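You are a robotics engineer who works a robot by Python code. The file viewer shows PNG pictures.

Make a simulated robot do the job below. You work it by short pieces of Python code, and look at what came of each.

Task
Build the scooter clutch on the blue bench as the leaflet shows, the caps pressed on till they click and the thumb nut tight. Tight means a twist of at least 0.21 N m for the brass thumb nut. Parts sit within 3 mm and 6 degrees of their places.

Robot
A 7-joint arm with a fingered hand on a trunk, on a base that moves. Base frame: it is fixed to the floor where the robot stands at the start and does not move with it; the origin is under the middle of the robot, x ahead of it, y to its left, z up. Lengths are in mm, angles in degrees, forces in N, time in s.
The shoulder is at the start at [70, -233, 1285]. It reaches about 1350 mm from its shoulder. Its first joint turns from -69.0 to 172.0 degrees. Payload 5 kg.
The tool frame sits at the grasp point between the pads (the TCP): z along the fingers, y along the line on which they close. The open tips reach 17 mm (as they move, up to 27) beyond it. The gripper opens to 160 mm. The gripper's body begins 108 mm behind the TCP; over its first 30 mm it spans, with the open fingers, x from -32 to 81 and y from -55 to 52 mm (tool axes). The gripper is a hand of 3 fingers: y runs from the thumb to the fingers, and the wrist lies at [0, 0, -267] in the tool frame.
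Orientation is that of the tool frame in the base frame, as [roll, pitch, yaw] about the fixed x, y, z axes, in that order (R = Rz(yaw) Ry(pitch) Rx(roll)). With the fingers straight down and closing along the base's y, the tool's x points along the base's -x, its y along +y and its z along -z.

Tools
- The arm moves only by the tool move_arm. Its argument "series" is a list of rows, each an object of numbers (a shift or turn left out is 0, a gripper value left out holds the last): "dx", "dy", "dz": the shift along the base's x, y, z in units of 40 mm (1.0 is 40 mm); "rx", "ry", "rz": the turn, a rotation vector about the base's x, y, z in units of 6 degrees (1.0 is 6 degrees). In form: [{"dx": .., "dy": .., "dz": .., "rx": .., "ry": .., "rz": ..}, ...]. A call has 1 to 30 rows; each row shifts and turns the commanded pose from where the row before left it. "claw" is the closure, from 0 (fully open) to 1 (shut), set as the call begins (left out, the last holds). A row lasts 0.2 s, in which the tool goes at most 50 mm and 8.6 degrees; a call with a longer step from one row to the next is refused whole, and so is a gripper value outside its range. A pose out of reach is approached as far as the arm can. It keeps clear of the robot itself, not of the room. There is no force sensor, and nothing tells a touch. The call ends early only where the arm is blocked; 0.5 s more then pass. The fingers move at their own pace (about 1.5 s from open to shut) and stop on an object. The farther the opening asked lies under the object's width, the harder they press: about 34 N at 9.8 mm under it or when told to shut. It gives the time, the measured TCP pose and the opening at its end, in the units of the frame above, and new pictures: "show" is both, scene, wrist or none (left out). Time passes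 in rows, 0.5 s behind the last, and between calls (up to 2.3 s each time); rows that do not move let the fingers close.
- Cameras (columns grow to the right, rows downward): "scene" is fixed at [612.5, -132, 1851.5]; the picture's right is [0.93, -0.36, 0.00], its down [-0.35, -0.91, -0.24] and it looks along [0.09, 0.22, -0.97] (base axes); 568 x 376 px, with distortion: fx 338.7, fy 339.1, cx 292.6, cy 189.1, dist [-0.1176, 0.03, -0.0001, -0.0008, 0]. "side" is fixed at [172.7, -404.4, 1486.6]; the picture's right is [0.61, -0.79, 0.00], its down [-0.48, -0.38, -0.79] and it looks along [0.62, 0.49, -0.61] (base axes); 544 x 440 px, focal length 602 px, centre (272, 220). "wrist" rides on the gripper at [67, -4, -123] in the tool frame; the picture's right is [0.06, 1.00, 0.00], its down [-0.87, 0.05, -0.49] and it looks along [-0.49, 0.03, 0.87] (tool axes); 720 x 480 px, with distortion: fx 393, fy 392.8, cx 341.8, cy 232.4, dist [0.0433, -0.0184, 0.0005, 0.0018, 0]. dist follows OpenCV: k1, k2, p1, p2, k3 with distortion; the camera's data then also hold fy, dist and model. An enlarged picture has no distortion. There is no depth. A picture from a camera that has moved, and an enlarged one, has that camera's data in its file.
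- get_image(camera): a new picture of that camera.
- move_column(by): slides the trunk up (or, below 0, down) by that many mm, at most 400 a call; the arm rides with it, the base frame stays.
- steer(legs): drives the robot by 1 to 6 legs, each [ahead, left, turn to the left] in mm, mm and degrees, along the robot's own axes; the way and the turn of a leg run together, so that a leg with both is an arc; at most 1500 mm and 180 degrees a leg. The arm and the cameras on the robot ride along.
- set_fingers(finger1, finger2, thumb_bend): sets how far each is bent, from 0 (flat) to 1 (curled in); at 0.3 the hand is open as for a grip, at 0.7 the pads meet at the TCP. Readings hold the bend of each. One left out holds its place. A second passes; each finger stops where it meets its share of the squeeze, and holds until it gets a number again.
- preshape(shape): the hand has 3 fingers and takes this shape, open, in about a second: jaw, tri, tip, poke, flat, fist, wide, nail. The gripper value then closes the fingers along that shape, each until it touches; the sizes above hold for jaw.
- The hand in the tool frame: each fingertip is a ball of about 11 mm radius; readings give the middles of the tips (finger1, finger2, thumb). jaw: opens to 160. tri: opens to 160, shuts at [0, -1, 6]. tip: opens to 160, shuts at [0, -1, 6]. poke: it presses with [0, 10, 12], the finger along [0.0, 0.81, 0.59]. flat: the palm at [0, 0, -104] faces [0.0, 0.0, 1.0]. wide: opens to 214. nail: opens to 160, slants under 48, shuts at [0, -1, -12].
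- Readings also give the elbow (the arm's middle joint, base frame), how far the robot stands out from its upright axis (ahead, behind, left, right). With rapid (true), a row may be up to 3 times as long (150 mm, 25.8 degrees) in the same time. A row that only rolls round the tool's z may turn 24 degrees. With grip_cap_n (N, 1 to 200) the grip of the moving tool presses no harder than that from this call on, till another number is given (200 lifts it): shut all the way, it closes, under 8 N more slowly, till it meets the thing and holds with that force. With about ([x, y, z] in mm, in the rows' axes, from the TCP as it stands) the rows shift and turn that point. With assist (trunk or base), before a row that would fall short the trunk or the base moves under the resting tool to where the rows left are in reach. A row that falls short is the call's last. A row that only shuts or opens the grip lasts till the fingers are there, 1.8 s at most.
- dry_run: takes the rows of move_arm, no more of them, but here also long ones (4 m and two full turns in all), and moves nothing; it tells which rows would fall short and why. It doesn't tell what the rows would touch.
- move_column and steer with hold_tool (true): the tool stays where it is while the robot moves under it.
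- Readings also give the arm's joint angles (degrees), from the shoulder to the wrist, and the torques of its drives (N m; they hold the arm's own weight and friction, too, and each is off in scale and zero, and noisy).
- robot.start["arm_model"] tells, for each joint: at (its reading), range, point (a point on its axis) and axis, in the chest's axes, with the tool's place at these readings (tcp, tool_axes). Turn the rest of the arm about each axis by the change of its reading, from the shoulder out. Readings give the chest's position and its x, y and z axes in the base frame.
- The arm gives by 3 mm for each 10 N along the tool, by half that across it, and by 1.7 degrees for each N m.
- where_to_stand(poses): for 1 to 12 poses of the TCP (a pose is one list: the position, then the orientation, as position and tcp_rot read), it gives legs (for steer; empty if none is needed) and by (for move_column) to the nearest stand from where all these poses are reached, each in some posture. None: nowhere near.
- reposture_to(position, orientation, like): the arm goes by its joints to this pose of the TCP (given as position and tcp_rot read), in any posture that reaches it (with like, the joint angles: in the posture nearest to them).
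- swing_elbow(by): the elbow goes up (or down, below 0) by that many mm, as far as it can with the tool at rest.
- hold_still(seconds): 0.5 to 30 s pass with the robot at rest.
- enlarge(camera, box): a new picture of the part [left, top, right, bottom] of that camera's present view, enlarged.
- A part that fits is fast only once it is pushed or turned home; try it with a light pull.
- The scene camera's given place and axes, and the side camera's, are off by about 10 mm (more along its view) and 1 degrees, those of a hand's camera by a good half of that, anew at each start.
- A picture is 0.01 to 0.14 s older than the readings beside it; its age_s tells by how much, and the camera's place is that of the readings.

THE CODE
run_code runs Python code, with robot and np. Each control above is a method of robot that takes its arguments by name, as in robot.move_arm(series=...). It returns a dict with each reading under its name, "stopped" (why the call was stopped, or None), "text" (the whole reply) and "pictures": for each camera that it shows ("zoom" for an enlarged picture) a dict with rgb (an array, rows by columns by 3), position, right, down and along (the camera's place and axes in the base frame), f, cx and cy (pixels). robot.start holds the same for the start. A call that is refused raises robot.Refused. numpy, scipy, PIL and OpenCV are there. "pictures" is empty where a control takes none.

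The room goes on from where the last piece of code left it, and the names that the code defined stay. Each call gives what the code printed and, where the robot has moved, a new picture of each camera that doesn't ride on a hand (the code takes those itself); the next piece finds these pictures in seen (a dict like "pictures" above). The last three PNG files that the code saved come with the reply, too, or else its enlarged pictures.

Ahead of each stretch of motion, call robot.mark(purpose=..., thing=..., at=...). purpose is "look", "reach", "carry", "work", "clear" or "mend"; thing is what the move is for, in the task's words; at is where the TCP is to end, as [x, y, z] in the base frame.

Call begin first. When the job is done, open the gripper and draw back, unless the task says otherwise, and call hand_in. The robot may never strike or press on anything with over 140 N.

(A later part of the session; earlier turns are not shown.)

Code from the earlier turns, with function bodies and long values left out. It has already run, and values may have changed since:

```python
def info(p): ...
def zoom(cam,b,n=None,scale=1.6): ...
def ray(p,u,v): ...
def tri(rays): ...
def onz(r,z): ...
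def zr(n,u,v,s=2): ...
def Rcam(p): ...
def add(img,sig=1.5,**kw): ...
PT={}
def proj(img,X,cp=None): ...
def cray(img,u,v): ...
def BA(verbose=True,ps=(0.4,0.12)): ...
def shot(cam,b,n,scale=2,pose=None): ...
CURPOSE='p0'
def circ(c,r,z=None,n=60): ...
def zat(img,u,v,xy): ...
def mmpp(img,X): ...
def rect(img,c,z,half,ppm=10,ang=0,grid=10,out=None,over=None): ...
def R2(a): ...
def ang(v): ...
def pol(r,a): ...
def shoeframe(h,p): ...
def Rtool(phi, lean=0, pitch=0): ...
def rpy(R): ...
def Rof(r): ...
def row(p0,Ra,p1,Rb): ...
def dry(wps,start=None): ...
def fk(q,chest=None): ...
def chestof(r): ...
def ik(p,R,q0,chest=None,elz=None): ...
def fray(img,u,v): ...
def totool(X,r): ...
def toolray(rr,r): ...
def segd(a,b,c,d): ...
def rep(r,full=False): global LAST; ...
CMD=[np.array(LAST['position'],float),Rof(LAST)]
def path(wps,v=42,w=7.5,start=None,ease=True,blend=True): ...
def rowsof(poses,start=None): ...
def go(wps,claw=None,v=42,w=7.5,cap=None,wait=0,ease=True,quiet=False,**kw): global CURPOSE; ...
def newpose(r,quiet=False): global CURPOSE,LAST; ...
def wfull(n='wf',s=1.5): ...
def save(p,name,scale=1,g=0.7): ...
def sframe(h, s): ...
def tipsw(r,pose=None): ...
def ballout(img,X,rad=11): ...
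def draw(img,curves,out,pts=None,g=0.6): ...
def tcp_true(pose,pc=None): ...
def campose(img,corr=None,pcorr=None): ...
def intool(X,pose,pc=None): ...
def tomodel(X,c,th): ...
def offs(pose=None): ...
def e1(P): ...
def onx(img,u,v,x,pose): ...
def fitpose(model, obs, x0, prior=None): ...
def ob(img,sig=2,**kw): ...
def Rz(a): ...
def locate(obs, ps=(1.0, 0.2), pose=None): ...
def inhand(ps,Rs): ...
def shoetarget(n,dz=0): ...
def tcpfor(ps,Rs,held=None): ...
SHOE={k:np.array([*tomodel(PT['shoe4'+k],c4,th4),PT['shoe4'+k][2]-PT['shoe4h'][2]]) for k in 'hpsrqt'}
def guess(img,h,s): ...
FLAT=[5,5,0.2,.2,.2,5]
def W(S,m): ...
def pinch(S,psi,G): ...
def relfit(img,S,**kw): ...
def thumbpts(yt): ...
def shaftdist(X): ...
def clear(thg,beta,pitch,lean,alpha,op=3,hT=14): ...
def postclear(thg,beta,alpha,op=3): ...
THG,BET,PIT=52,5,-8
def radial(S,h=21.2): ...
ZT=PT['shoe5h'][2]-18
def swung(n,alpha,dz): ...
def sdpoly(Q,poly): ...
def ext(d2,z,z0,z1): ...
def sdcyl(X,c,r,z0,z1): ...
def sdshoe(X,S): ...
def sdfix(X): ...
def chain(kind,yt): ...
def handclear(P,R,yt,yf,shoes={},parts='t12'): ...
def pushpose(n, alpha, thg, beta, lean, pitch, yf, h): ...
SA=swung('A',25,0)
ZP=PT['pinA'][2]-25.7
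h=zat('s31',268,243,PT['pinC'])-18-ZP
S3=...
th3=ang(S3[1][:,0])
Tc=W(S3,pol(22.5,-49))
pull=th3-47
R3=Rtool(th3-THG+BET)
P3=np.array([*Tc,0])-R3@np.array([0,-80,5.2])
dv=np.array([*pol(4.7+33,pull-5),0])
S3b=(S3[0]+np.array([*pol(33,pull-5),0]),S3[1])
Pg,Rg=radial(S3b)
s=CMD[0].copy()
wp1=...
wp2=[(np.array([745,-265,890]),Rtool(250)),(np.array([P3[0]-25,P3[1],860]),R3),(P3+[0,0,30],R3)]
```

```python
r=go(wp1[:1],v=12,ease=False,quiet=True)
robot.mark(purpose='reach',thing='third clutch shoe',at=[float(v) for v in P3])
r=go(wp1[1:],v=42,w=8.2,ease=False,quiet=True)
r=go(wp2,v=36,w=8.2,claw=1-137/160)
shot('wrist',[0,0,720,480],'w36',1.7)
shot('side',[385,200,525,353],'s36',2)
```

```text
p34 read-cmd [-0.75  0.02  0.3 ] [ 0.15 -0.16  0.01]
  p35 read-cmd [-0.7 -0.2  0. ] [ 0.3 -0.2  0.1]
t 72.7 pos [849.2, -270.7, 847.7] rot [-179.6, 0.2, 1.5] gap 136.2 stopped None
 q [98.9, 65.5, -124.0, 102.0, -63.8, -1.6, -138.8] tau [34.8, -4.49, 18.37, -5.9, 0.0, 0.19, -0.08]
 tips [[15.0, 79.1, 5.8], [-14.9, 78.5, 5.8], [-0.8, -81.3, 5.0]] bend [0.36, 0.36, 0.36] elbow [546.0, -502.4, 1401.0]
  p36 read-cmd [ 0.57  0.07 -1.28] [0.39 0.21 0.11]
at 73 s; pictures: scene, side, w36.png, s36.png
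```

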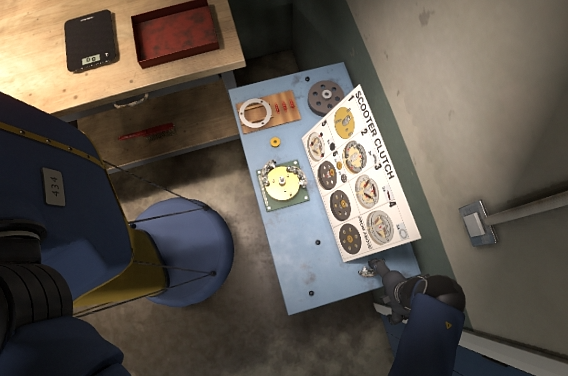

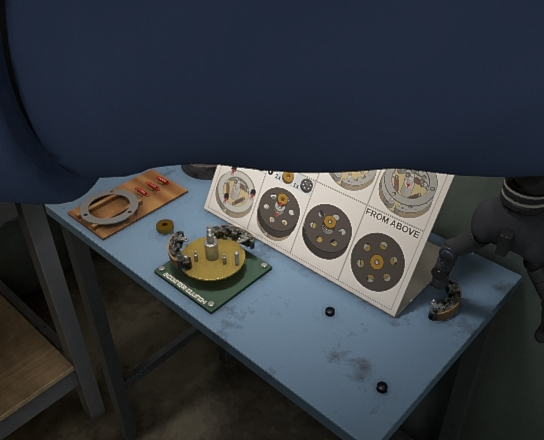

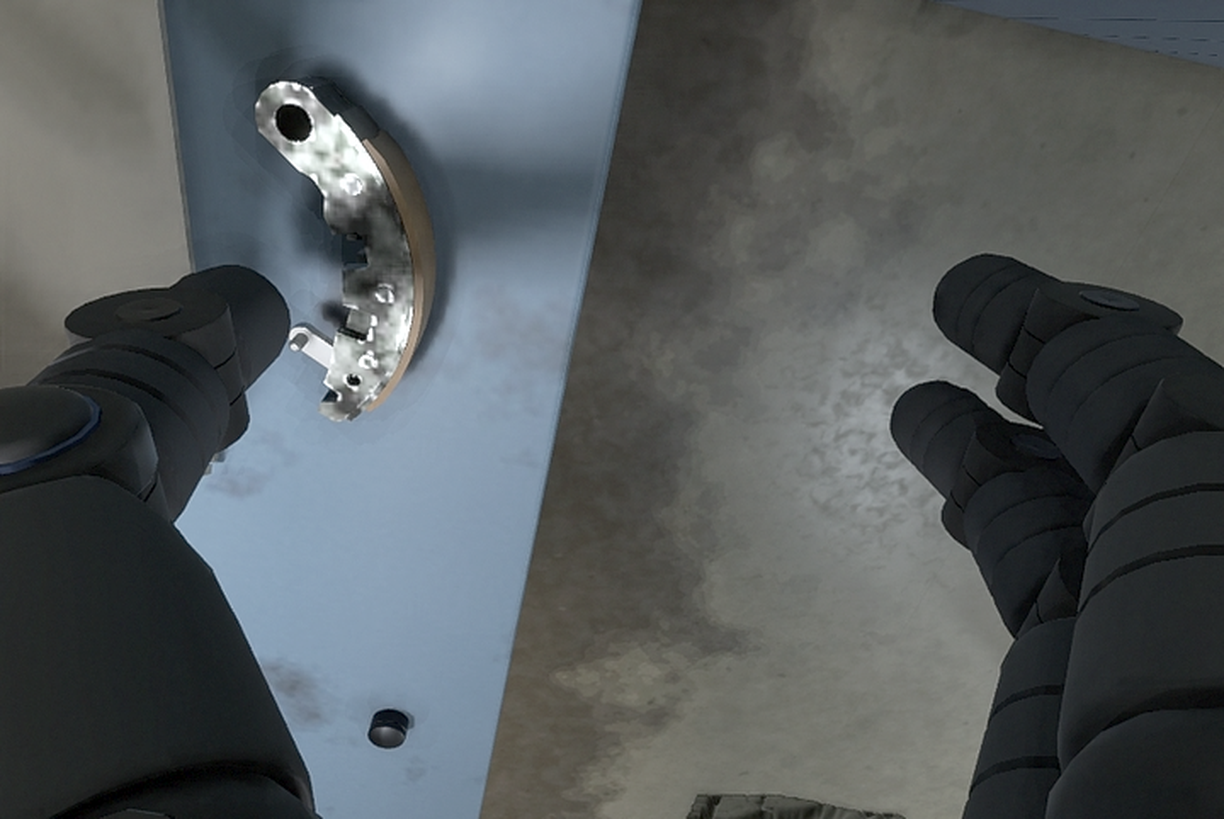

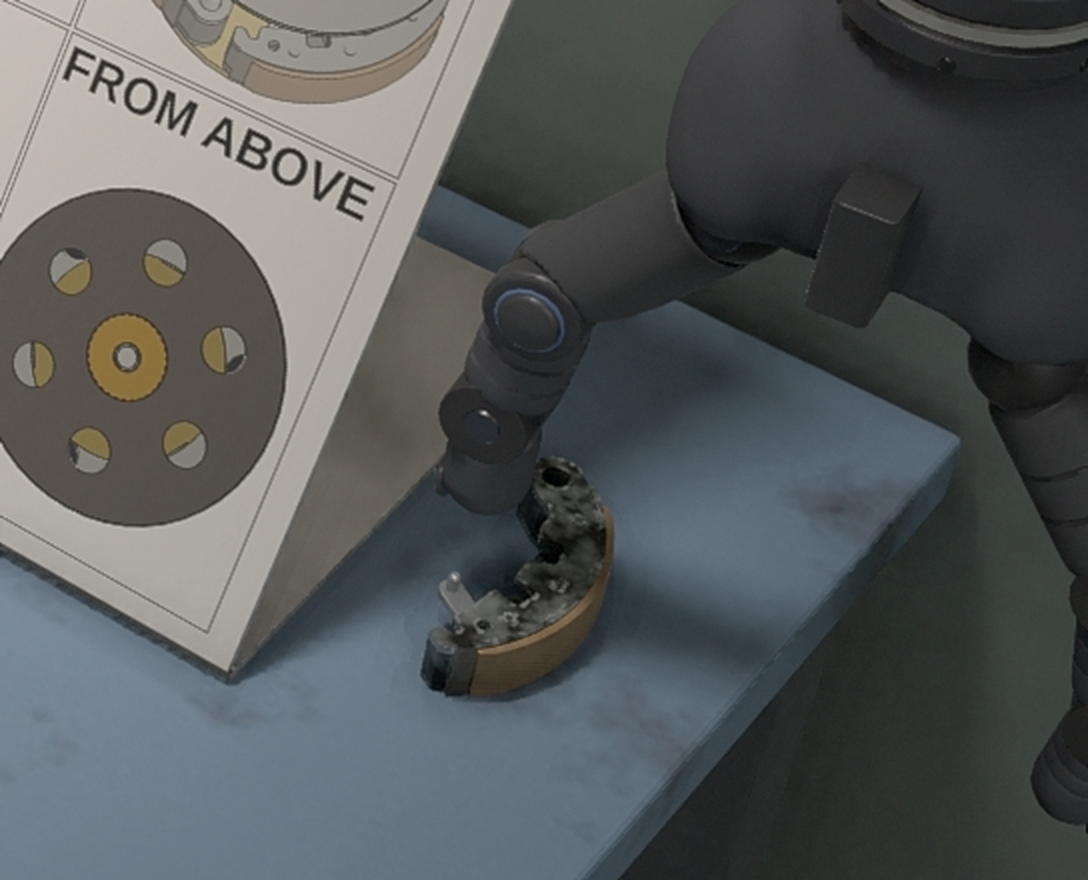

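```python
S3w=fitpose(SHOE,ob('w36',sig=1.5,h=(294,123),s=(353,379),r=(386,294),q=(353,184),t=(367,360),p=(295,347)),S3,prior=[5,5,1,.2,.2,5])
sh=(S3w[0]-S3[0]-offs()[0]*0.5)*[1,1,0]; print(sh)
robot.mark(purpose='work',thing='third clutch shoe',at=[float(v) for v in P3+dv])
dv=np.array([*pol(5.7+30,pull-4),0]); Q=P3+sh+[0,0,0.8]
r=go([(Q,R3)],v=11,quiet=True,ease=False)
r=go([(Q+dv,R3)],v=7)
shot('wrist',[0,0,720,480],'w38',1.7)
shot('side',[400,250,520,347],'s38',2)
```

```text
fit rms 0.46 max 0.85 dx [ 1.88  2.39 -0.85  0.03 -0.02 -0.23] sd [0.41 0.3  0.75 0.2  0.2  0.34]
[ 1.59  2.36 -0.  ]
  p37 read-cmd [ 0.27  0.71 -0.98] [0.3  0.11 0.11]
t 75.6 pos [848.5, -302.9, 819.5] rot [-179.7, 0.1, 1.5] gap 136.7 stopped None
 q [96.2, 67.0, -124.1, 98.9, -61.6, -1.8, -142.9] tau [36.4, -4.09, 16.29, -5.49, 0.06, 0.22, 0.08]
 tips [[15.0, 79.1, 5.8], [-14.9, 78.5, 5.8], [-0.4, -79.7, 5.0]] bend [0.36, 0.36, 0.36] elbow [532.8, -510.6, 1389.3]
  p38 read-cmd [-0.1   1.18 -0.28] [0.3  0.11 0.11]
at 76 s; pictures: scene, side, w38.png, s38.png
```

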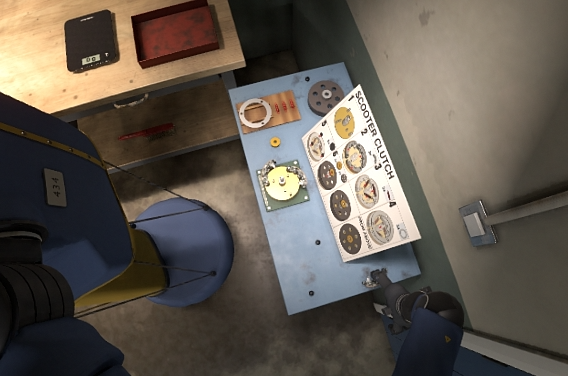

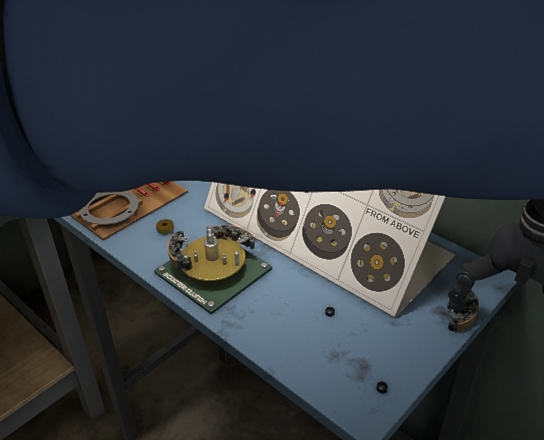

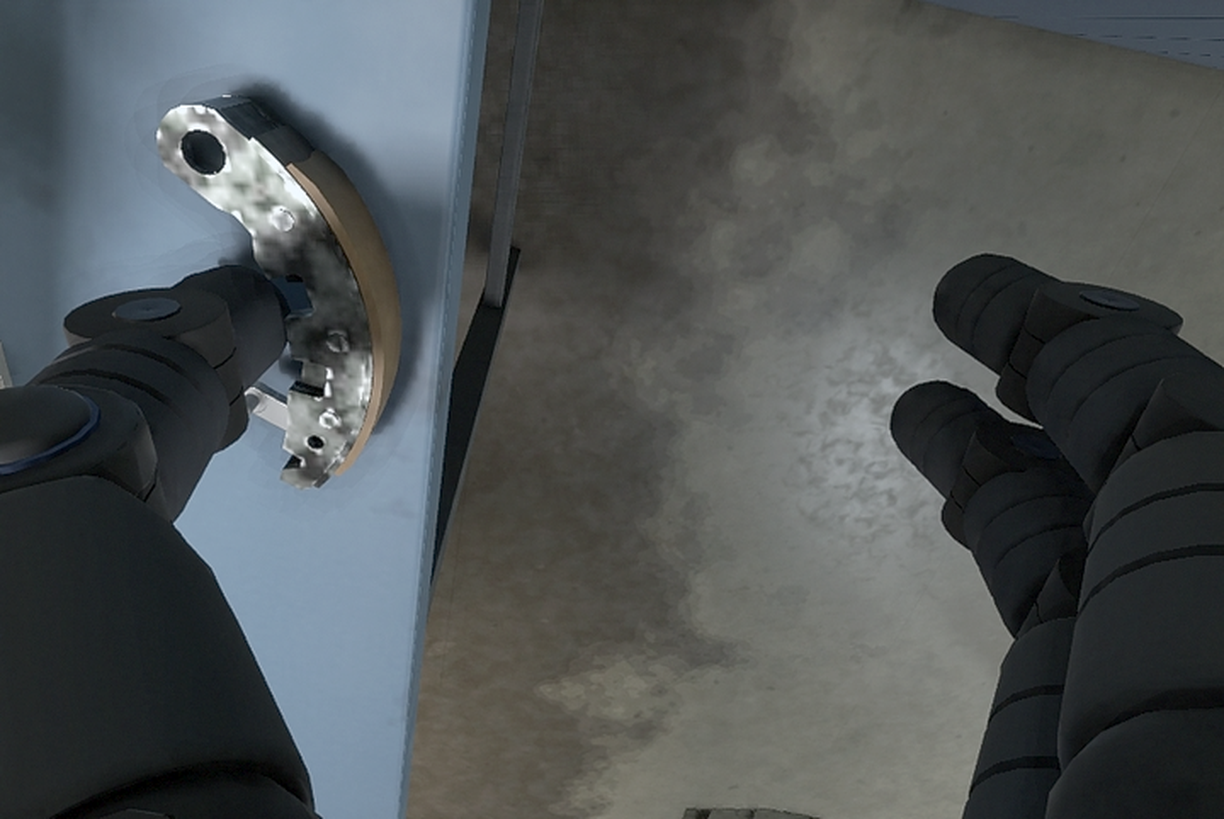

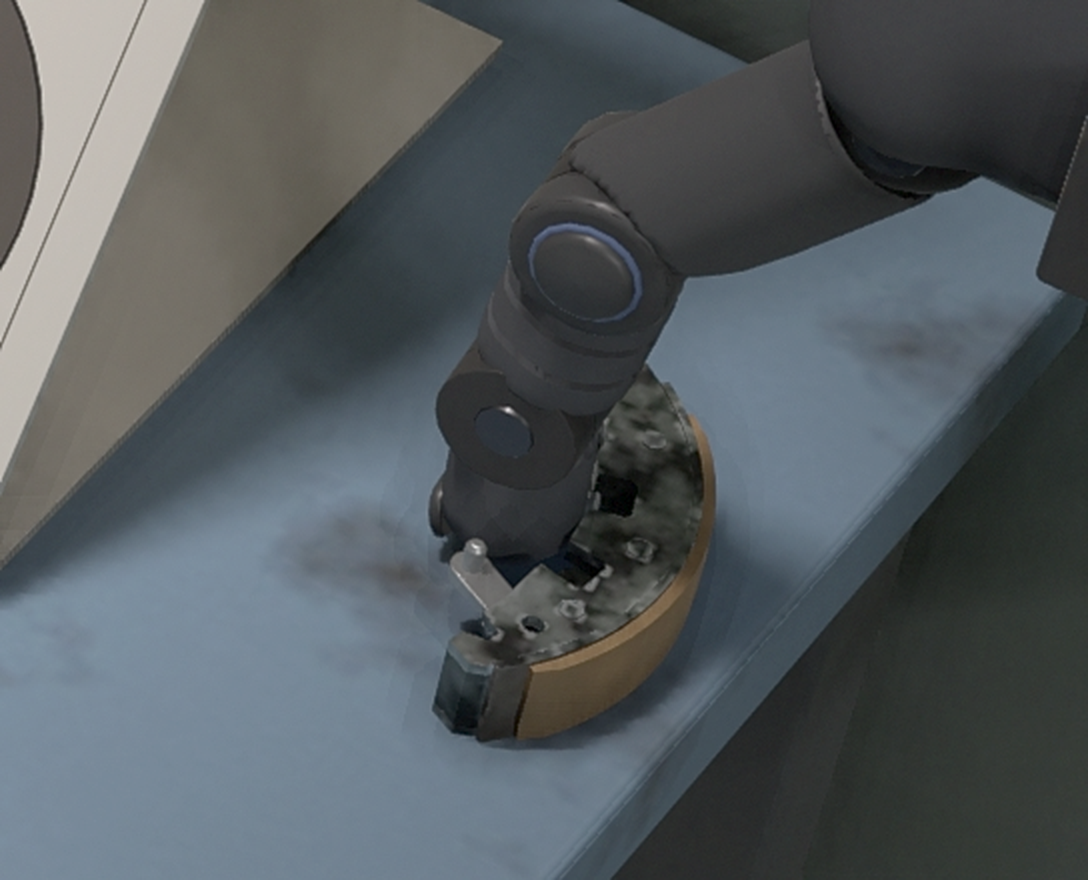

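```python
S3s=fitpose(SHOE,ob('s38',s=(533,624),p=(475,547),r=(639,549),q=(654,439),t=(572,608)),S3b,prior=[9,9,.2,.2,.2,9])
S3w=fitpose(SHOE,ob('w38',sig=1.5,h=(203,151),s=(315,442),r=(337,341),q=(283,219),t=(330,419)),S3s,prior=[5,5,1,.2,.2,5])
Pg,Rg=radial(S3w); print(Pg,ang(Rg[:,1]),handclear(Pg+[0,0,29],Rg,-27.5,26.5,{'3':S3w}))
robot.mark(purpose='reach',thing='third clutch shoe',at=[float(v) for v in Pg])
s=CMD[0].copy()
r=go([(s+[0,5,4],R3),(s+[0,8,30],R3)],v=14,ease=False,quiet=True)
r=go([(np.array([Pg[0],Pg[1]-22,Pg[2]+29]),Rg)],claw=1-31/160,v=7,w=2)
print(r['fingertips'])
if r['fingertips'][2][1]>-40:
    r=go([(Pg+[0,0,25],Rg)],v=10)
shot('wrist',[150,40,570,320],'w41',1.7)
```

```text
fit rms 0.43 max 1.12 dx [-2.73  2.98  0.   -0.03 -0.02  5.27] sd [0.47 0.17 0.2  0.2  0.19 0.44]
fit rms 0.35 max 0.85 dx [ 1.04 -0.87  0.11 -0.   -0.   -0.22] sd [0.4  0.29 0.6  0.2  0.2  0.34]
[ 845.44 -246.87  821.78] -83.55052550790148 {'t': {'leaf': 8.4}, '1': {}, '2': {}}
  p39 read-cmd [-1.3   0.98 -0.18] [0.3  0.11 0.11]
t 78.7 pos [844.4, -268.4, 850.9] rot [-179.9, -7.6, 6.4] gap 37.0 stopped None
 q [97.6, 70.1, -122.8, 107.3, -58.4, -9.7, -144.1] tau [32.65, -5.59, 17.31, -4.58, 0.61, 0.2, 0.06]
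 tips [[15.3, 27.1, 6.2], [-14.8, 26.7, 5.9], [0.4, -33.3, 4.8]] bend [0.62, 0.62, 0.6] elbow [506.4, -527.9, 1399.3]
  p40 read-cmd [-1.04  0.47  0.12] [ 0.05  0.41 -0.04]
[[15.3, 27.1, 6.2], [-14.8, 26.7, 5.9], [0.4, -33.3, 4.8]]
t 80.1 pos [845.6, -246.7, 845.3] rot [-179.9, -7.7, 6.4] gap 31.3 stopped None
 q [96.6, 68.4, -122.3, 108.0, -58.2, -10.6, -141.8] tau [33.42, -5.1, 16.86, -4.0, 0.45, 0.22, -0.05]
 tips [[14.9, 24.9, 5.9], [-15.0, 25.2, 6.4], [1.0, -27.8, 5.5]] bend [0.63, 0.62, 0.62] elbow [521.8, -517.6, 1395.5]
  p41 read-cmd [ 0.16  0.17 -1.48] [ 0.06  0.31 -0.04]
at 80 s; pictures: scene, side, w41.png
```

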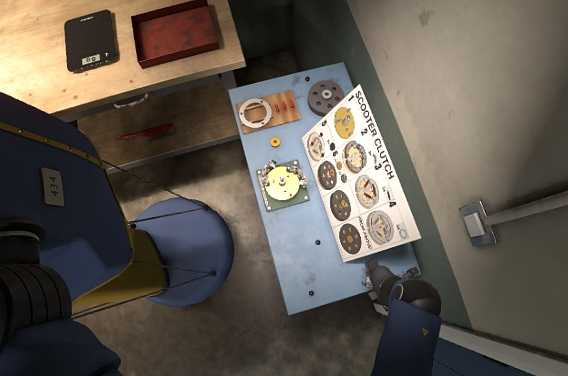

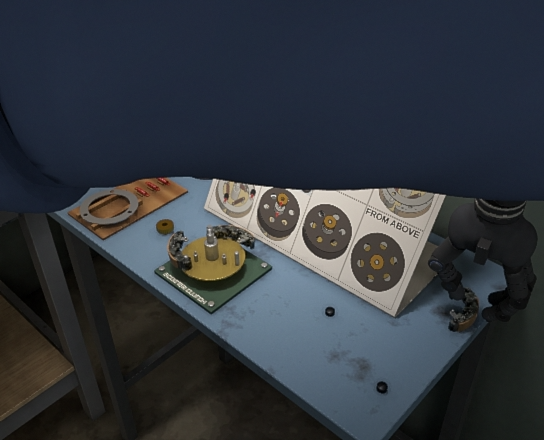

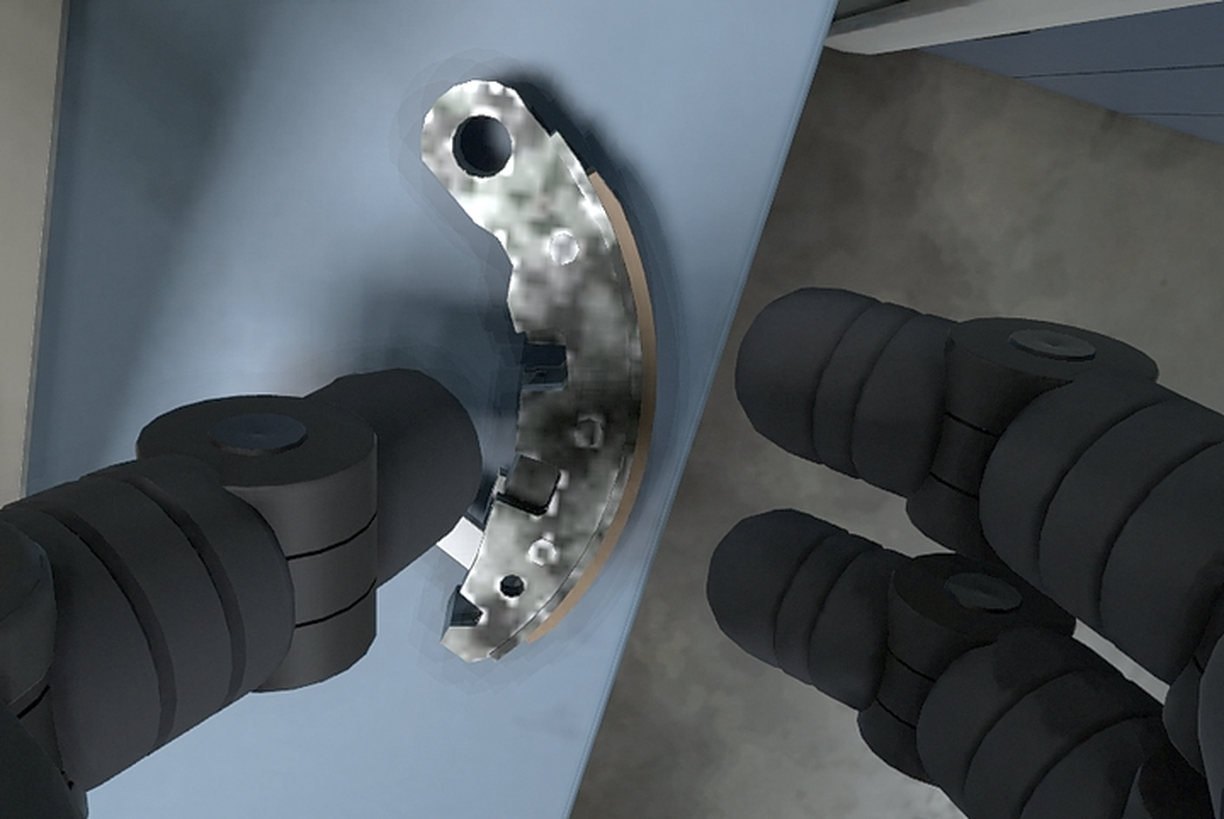

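```python
S3w=fitpose(SHOE,ob('w41',h=(482,146),s=(512,585),r=(589,432),q=(564,247),t=(542,552)),S3w,prior=[5,5,1,.2,.2,5])
P,R=radial(S3w); e=offs()[0]; print(P,e,handclear(P,R,-27.5,26.5,{'3':S3w}))
P=P-e*[.5,.5,0]
r=go([(P+[0,0,14],R),(P+[0,0,0.2],R)],v=10,quiet=True)
r=go([],claw=1.0,wait=1,cap=25)
if 13<r['finger_gap']<19:
    robot.mark(purpose='carry',thing='third clutch shoe',at=[660,79,855])
    r=go([(CMD[0]+[0,0,25],CMD[1])],v=10)
shot('wrist',[150,40,570,320],'w44',1.7)
```

```text
fit rms 0.19 max 0.47 dx [-0.26  1.37 -0.35  0.01 -0.01  0.15] sd [0.28 0.14 0.66 0.2  0.2  0.29]
[ 845.3  -245.49  821.78] [ 0.16  0.17 -1.48] {'t': {'leaf': 7.1, 'shoe3': 2.9}, '1': {'shoe3': 6.8}, '2': {'shoe3': 7.0}}
  p42 read-cmd [ 0.18 -1.32 -0.88] [ 0.06  0.31 -0.08]
t 83.0 pos [844.1, -245.5, 821.9] rot [-179.9, -7.7, 6.5] gap 15.4 stopped None
 q [94.1, 67.6, -122.4, 106.9, -55.9, -11.5, -142.4] tau [34.56, -3.31, 16.89, -3.51, 0.58, 0.1, 0.03]
 tips [[15.3, 18.5, 6.2], [-14.9, 18.7, 5.6], [-0.7, -17.7, 3.8]] bend [0.67, 0.67, 0.66] elbow [528.6, -511.3, 1385.6]
  p43 read-cmd [-1.12  0.08 -0.08] [ 0.06  0.31 -0.08]
t 84.5 pos [845.4, -246.1, 845.8] rot [-179.8, -7.7, 6.4] gap 15.4 stopped None
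 q [95.9, 68.5, -121.3, 108.2, -58.6, -10.8, -141.7] tau [34.41, -4.57, 17.13, -4.29, 0.53, 0.18, 0.09]
 tips [[15.3, 18.5, 6.2], [-14.9, 18.7, 5.6], [-0.7, -17.7, 3.8]] bend [0.67, 0.67, 0.66] elbow [522.3, -516.3, 1395.9]
  p44 read-cmd [ 0.18 -0.52 -1.18] [ 0.16  0.32 -0.17]
at 84 s; pictures: scene, side, w44.png
```

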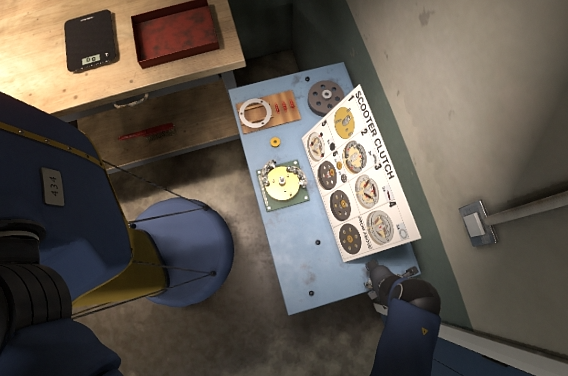

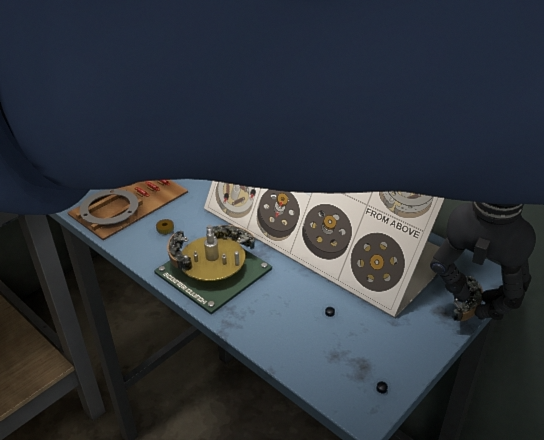

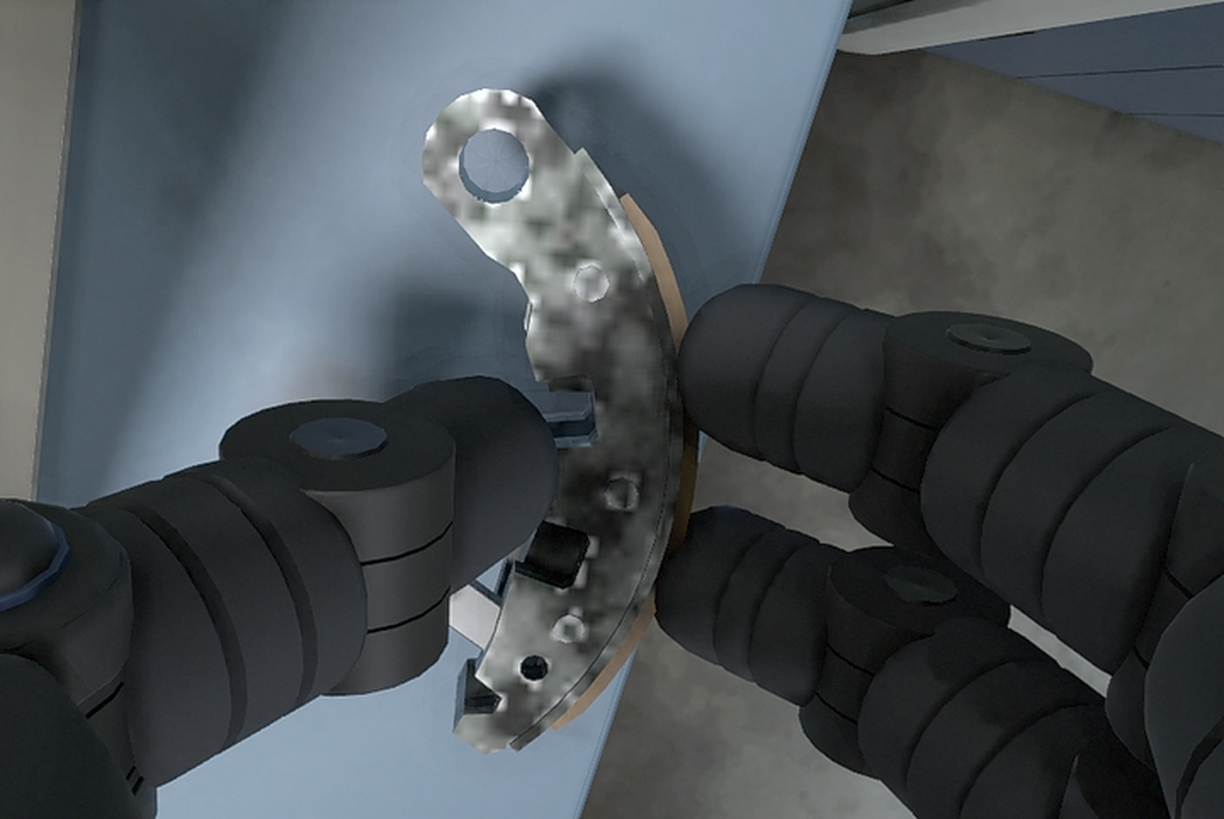

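```python
ps,Rs=fitpose(SHOE,ob('w44',h=(494,166),s=(533,667),r=(622,493),q=(591,283),t=(569,628)),(S3w[0]+[0,0,24],S3w[1]),prior=[5,5,1.5,1,1,5])
HELD=inhand(ps,Rs); print(rpy(Rs),'hole in tool',HELD[0]+HELD[1]@SHOE['h'])
SC_=swung('C',21.5,0)
P,R=tcpfor(*swung('B',21,0)); R=Rtool(ang(R[:,1]),0,PIT); print(P,ang(R[:,1]),handclear(P,R,-22,22,{'A':SA,'C':SC_}))
P=P+[0,0,31]; s=CMD[0].copy()
wp=[(np.array([745,-248,868]),Rtool(272,0,PIT)),(np.array([695,-170,890]),Rtool(268,0,PIT)),(np.array([P[0]+3,P[1]-40,912]),R),(P+[0,-6,18],R),(P,R)]
d=dry(wp+[(P-[0,0,31],R)])
if 'every row' in d['text']:
    r=go(wp,v=34)
    shot('wrist',[100,0,580,320],'w45',1.7)
    shot('side',[165,205,285,305],'s45',2)
```

```text
fit rms 0.34 max 0.74 dx [-1.61 -1.86  1.11 -0.35  0.03  0.99] sd [0.27 0.13 0.93 0.92 0.86 0.25]
[ -0.27  -0.24 -35.41] hole in tool [ 35.14 -15.63   6.97]
[659.1   82.02 854.27] -104.22722028932847 {'t': {'shaft': -0.0, 'plate': 2.0, 'post': 7.2}, '1': {}, '2': {}}
every row is in reach
fingertips at the last pose, as now bent (base frame): [[670.0, 61.0, 850.0], [641.0, 68.0, 846.0], [664.0, 99.0, 850.0]]
t 88.1 pos [658.5, 82.1, 885.2] rot [179.9, -7.8, -14.0] gap 15.4 stopped None
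 q [94.0, 35.7, -118.6, 134.1, -72.4, -22.7, -62.4] tau [42.19, -1.12, 13.45, -1.29, -0.14, 0.0, -0.01]
 tips [[15.3, 18.5, 6.2], [-14.9, 18.7, 5.6], [-0.7, -17.7, 3.8]] bend [0.67, 0.67, 0.66] elbow [728.7, -278.0, 1402.5]
  p45 read-cmd [-0.6   0.08 -0.07] [-0.05  0.22  0.21]
at 88 s; pictures: scene, side, w45.png, s45.png
```

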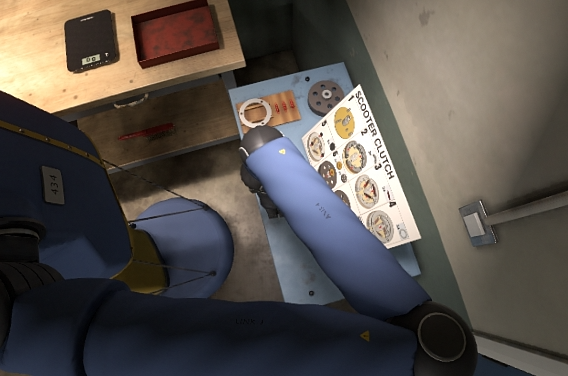

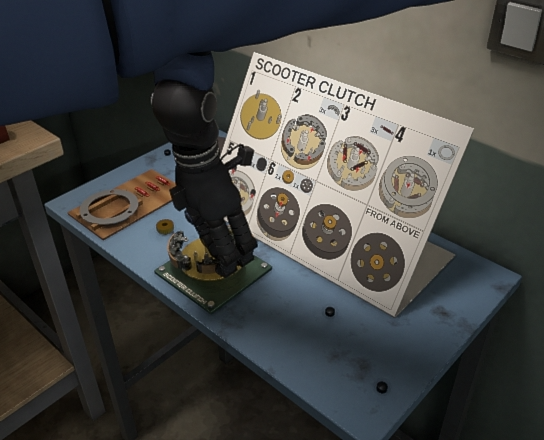

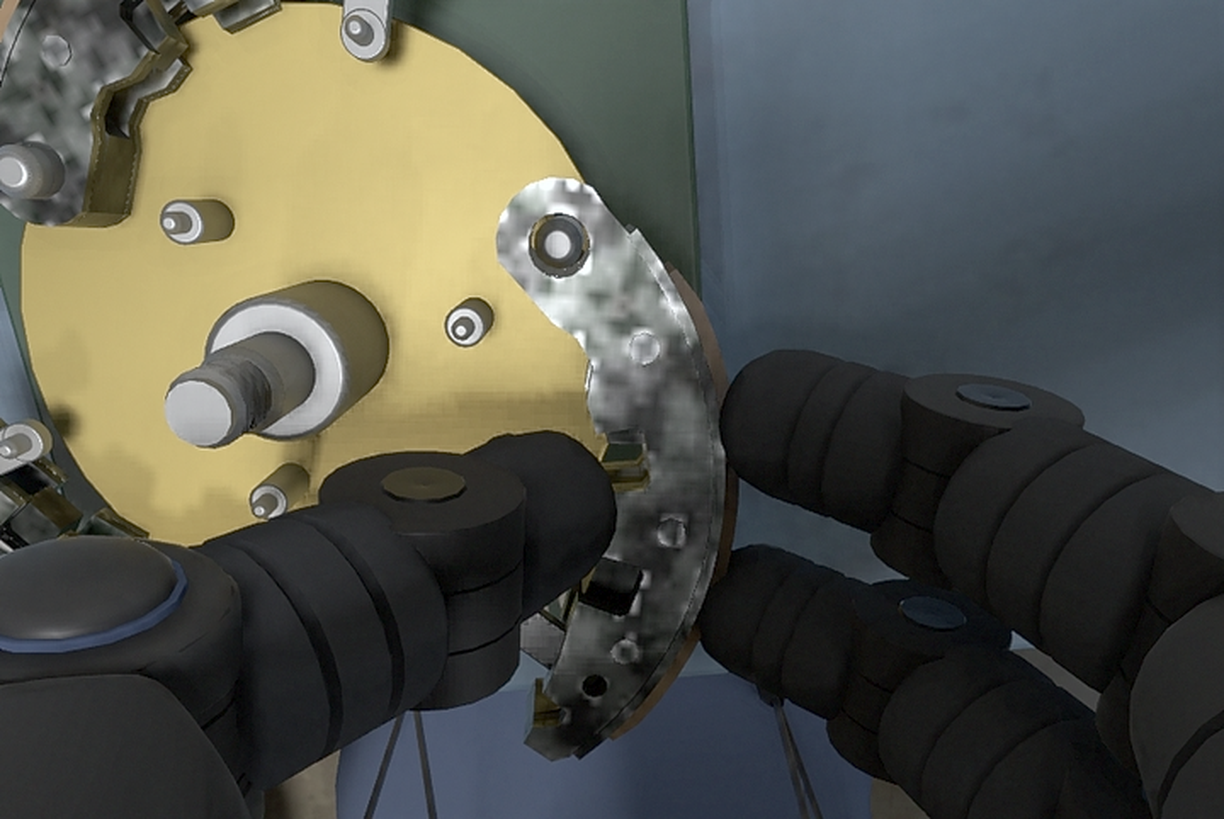

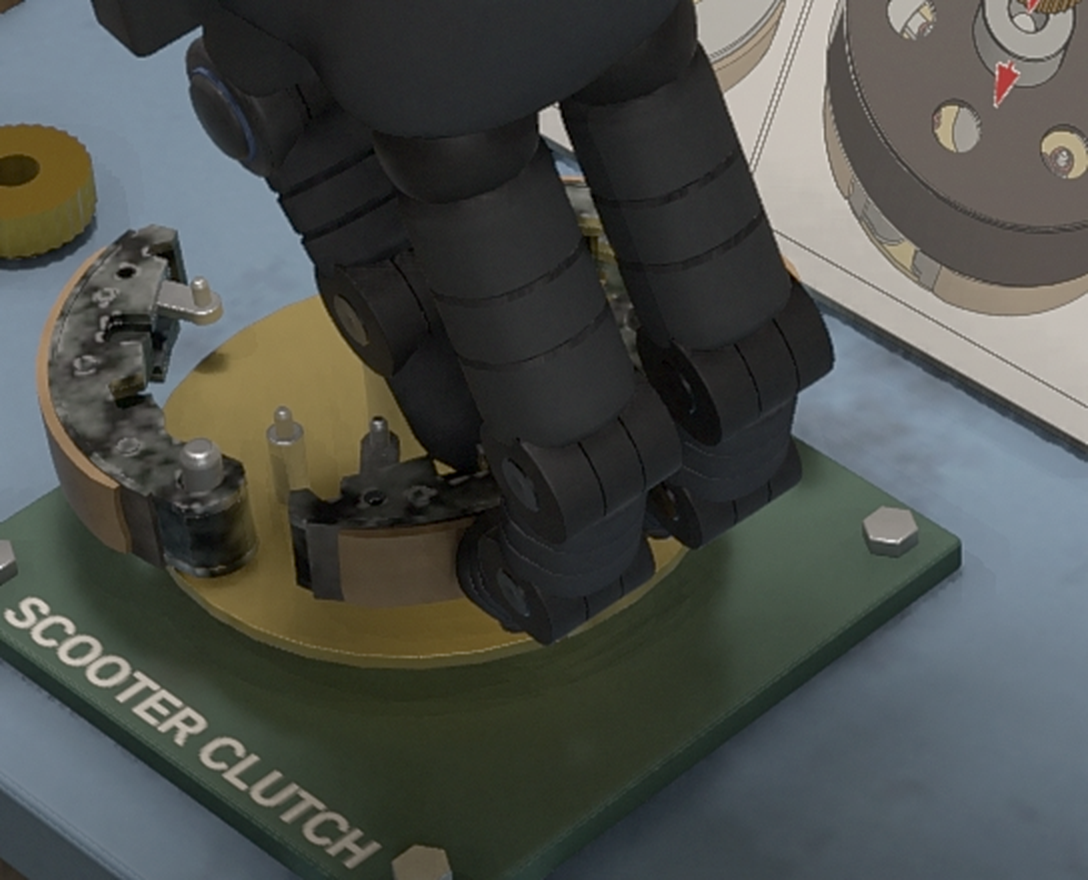

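```python
locate(ob('w45',sig=1.5,pinB=(558,244),pinC=(10,170),postB=(462,328),postC=(170,223),shaft=(197,412),postA=(259,510)))
p,Rr=tcp_true(CURPOSE)
ps,Rs=fitpose(SHOE,ob('w45',sig=1.5,h=(559,245),s=(594,685),r=(671,533),q=(644,348),t=(625,650))+ob('s45',sig=2,s=(375,497),p=(378,423),t=(423,494)),(p+Rr@HELD[0],Rr@HELD[1]),prior=[5,5,3,1.5,1.5,5])
HELD=inhand(ps,Rs); top=ps+Rs@SHOE['h']; bot=ps+Rs@(SHOE['h']-[0,0,18])-PT['pinB']; print(rpy(Rs),'top',top-PT['pinB'],'bot',bot)
s=CMD[0].copy(); c=-bot*[1,1,0]
if np.linalg.norm(c)<2.5:
    r=go([(s+c+[0,0,-2],CMD[1]),(s+c+[0,0,-13],CMD[1])],v=4)
    shot('wrist',[100,0,580,320],'w46',1.7)
    shot('side',[165,205,285,305],'s46',2)
```

```text
locate [ 1.71 -0.86 -0.96  0.09 -0.06 -0.06] res [ 0.17 -0.38  0.05  0.21 -0.93  0.9  -0.51 -0.74  0.97 -0.07  0.11 -0.25]
true-cmd (array([ 1.11, -0.78, -1.03]), array([0.04, 0.16, 0.16]))
fit rms 0.66 max 1.81 dx [-0.46 -0.51  0.99 -0.04 -1.27  0.23] sd [0.19 0.1  0.91 1.15 1.05 0.21]
[  0.7   -1.22 -55.69] top [ 0.78 -1.1  23.73] bot [ 1.17 -1.29  5.73]
t 89.6 pos [656.7, 84.0, 872.0] rot [180.0, -7.9, -14.5] gap 15.6 stopped None
 q [92.6, 35.3, -119.0, 133.2, -71.9, -23.9, -62.3] tau [43.22, -2.21, 14.34, -0.85, 0.11, -0.01, -0.02]
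 tips [[15.3, 18.5, 6.2], [-15.0, 16.6, 5.6], [-0.7, -17.7, 3.8]] bend [0.67, 0.67, 0.66] elbow [732.9, -274.3, 1394.0]
  p46 read-cmd [-1.22  0.69 -0.27] [ 0.02  0.1  -0.27]
at 90 s; pictures: scene, side, w46.png, s46.png
```

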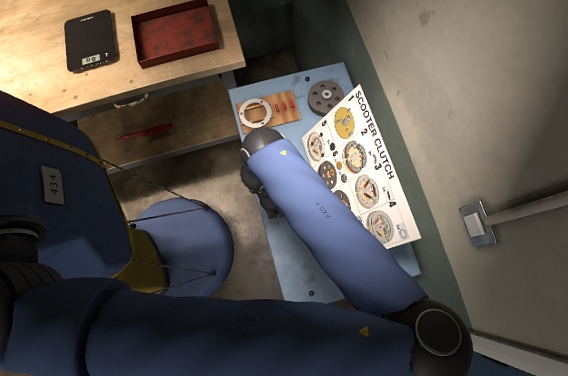

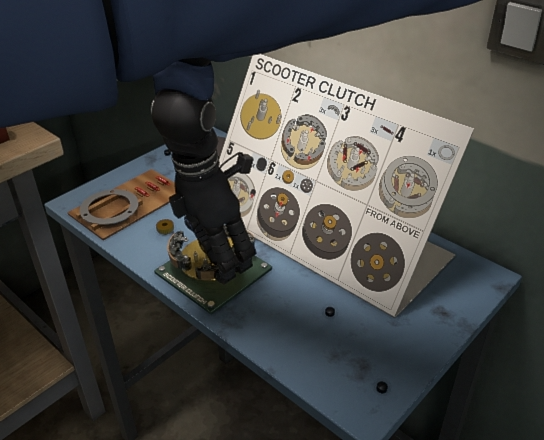

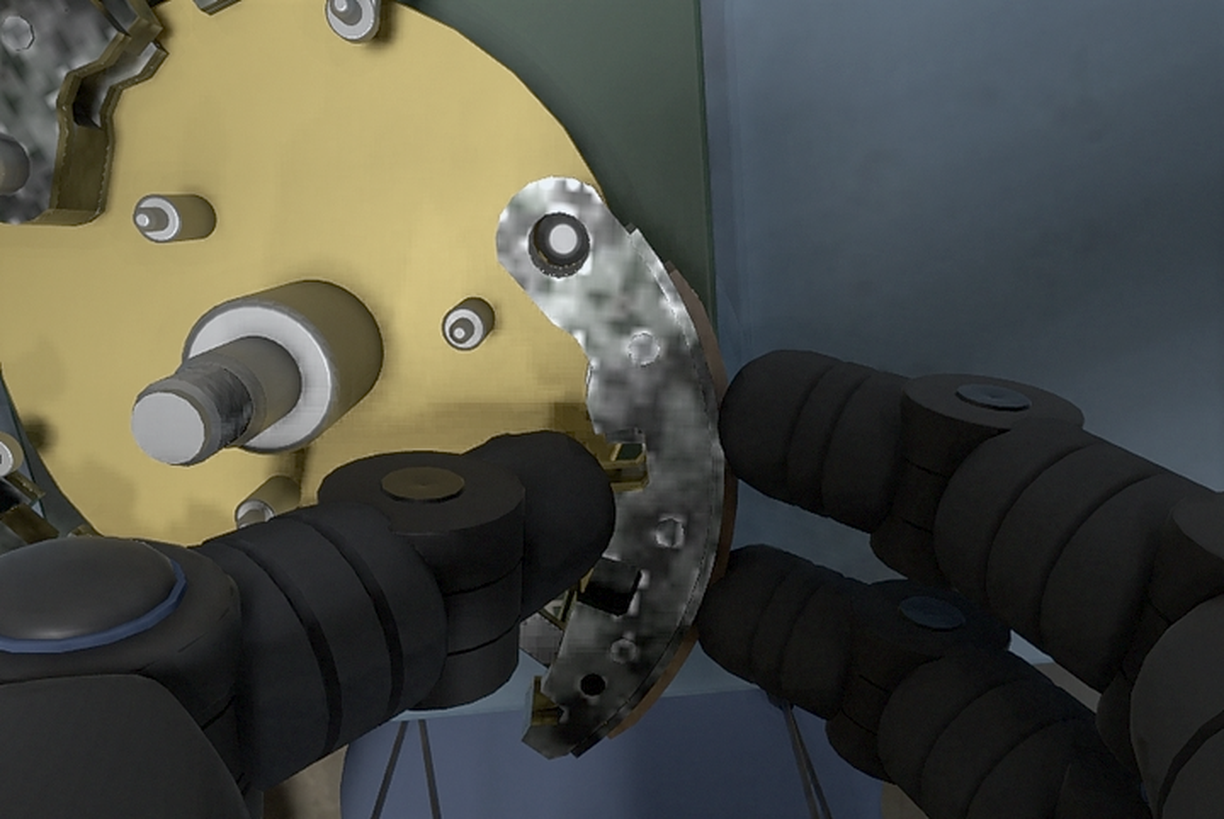

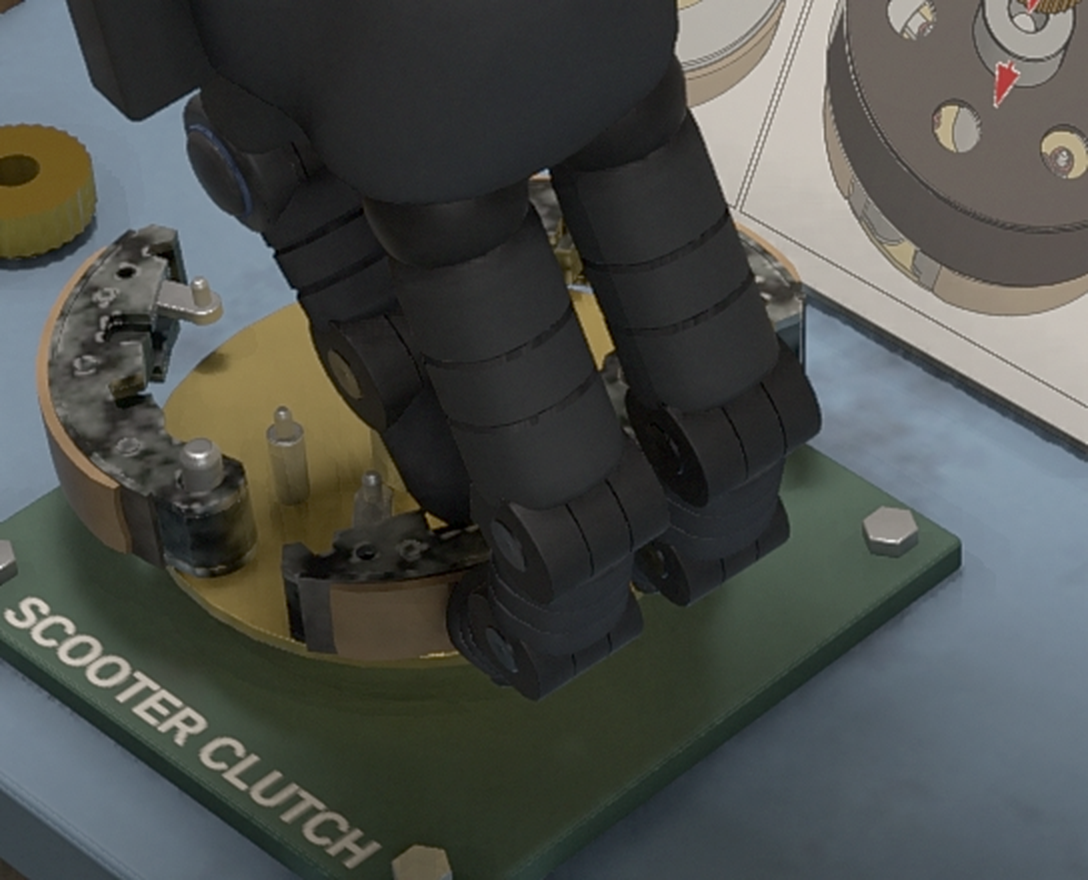

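```python
locate(ob('w46',sig=1.5,pinB=(563,238),postB=(459,333),postC=(143,219),shaft=(168,427)))
p,Rr=tcp_true(CURPOSE)
ps,Rs=fitpose(SHOE,ob('w46',sig=1.5,h=(559,245),s=(592,684),r=(670,532),q=(643,347),t=(624,649))+ob('s46',sig=2,s=(365,552),p=(372,478),t=(412,548)),(p+Rr@HELD[0],Rr@HELD[1]),prior=[5,5,3,1.5,1.5,5])
h=(ps+Rs@SHOE['h'])[2]-18-ZP; print(h,ps+Rs@SHOE['h']-PT['pinB'])
r=go([(CMD[0]+CMD[1][:,1]*0.5+CMD[1][:,0]*0.3+[0,0,-(h-0.2)],CMD[1])],v=5)
shot('wrist',[100,0,580,320],'w47',1.7)
robot.mark(purpose='clear',thing='third clutch shoe',at=[float(CMD[0][0]),float(CMD[0][1]),915])
r=go([],claw=1-21.5/160,wait=1)
shot('wrist',[100,0,580,320],'w48',1.7)
shot('side',[165,205,285,305],'s48',2)
```

```text
locate [ 1.32 -0.27  0.37  0.08 -0.12  0.03] res [ 0.32 -0.08 -0.25 -0.63 -0.52  0.03  0.34  0.34]
true-cmd (array([0.1 , 0.42, 0.1 ]), array([ 0.1 , -0.03, -0.24]))
fit rms 0.51 max 1.31 dx [ 1.31 -0.58 -1.23  0.16  0.23 -0.38] sd [0.18 0.1  0.9  1.16 0.98 0.21]
18.30087825497253 [-0.31  0.38 10.54]
t 91.2 pos [657.6, 82.1, 854.6] rot [180.0, -7.9, -14.5] gap 15.7 stopped None
 q [90.9, 35.3, -119.4, 132.0, -71.1, -25.6, -63.7] tau [42.29, -1.72, 13.71, -0.27, -0.08, 0.12, 0.02]
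 tips [[15.3, 18.5, 6.2], [-15.0, 16.6, 5.6], [-0.7, -17.7, 3.8]] bend [0.67, 0.67, 0.66] elbow [732.3, -275.1, 1378.9]
  p47 read-cmd [-0.49 -0.65  0.39] [ 0.02  0.1  -0.27]
t 92.0 pos [657.5, 82.2, 854.7] rot [180.0, -7.9, -14.5] gap 19.3 stopped None
 q [90.9, 35.3, -119.4, 132.0, -71.1, -25.6, -63.7] tau [41.98, -1.25, 13.19, -0.93, -0.1, 0.06, 0.0]
 tips [[14.8, 19.2, 6.1], [-14.7, 19.9, 5.9], [-0.3, -20.9, 4.6]] bend [0.65, 0.65, 0.65] elbow [732.3, -275.1, 1378.9]
  p48 read-cmd [-0.59 -0.55  0.49] [ 0.02  0.1  -0.27]
at 92 s; pictures: scene, side, w47.png, w48.png, s48.png
```

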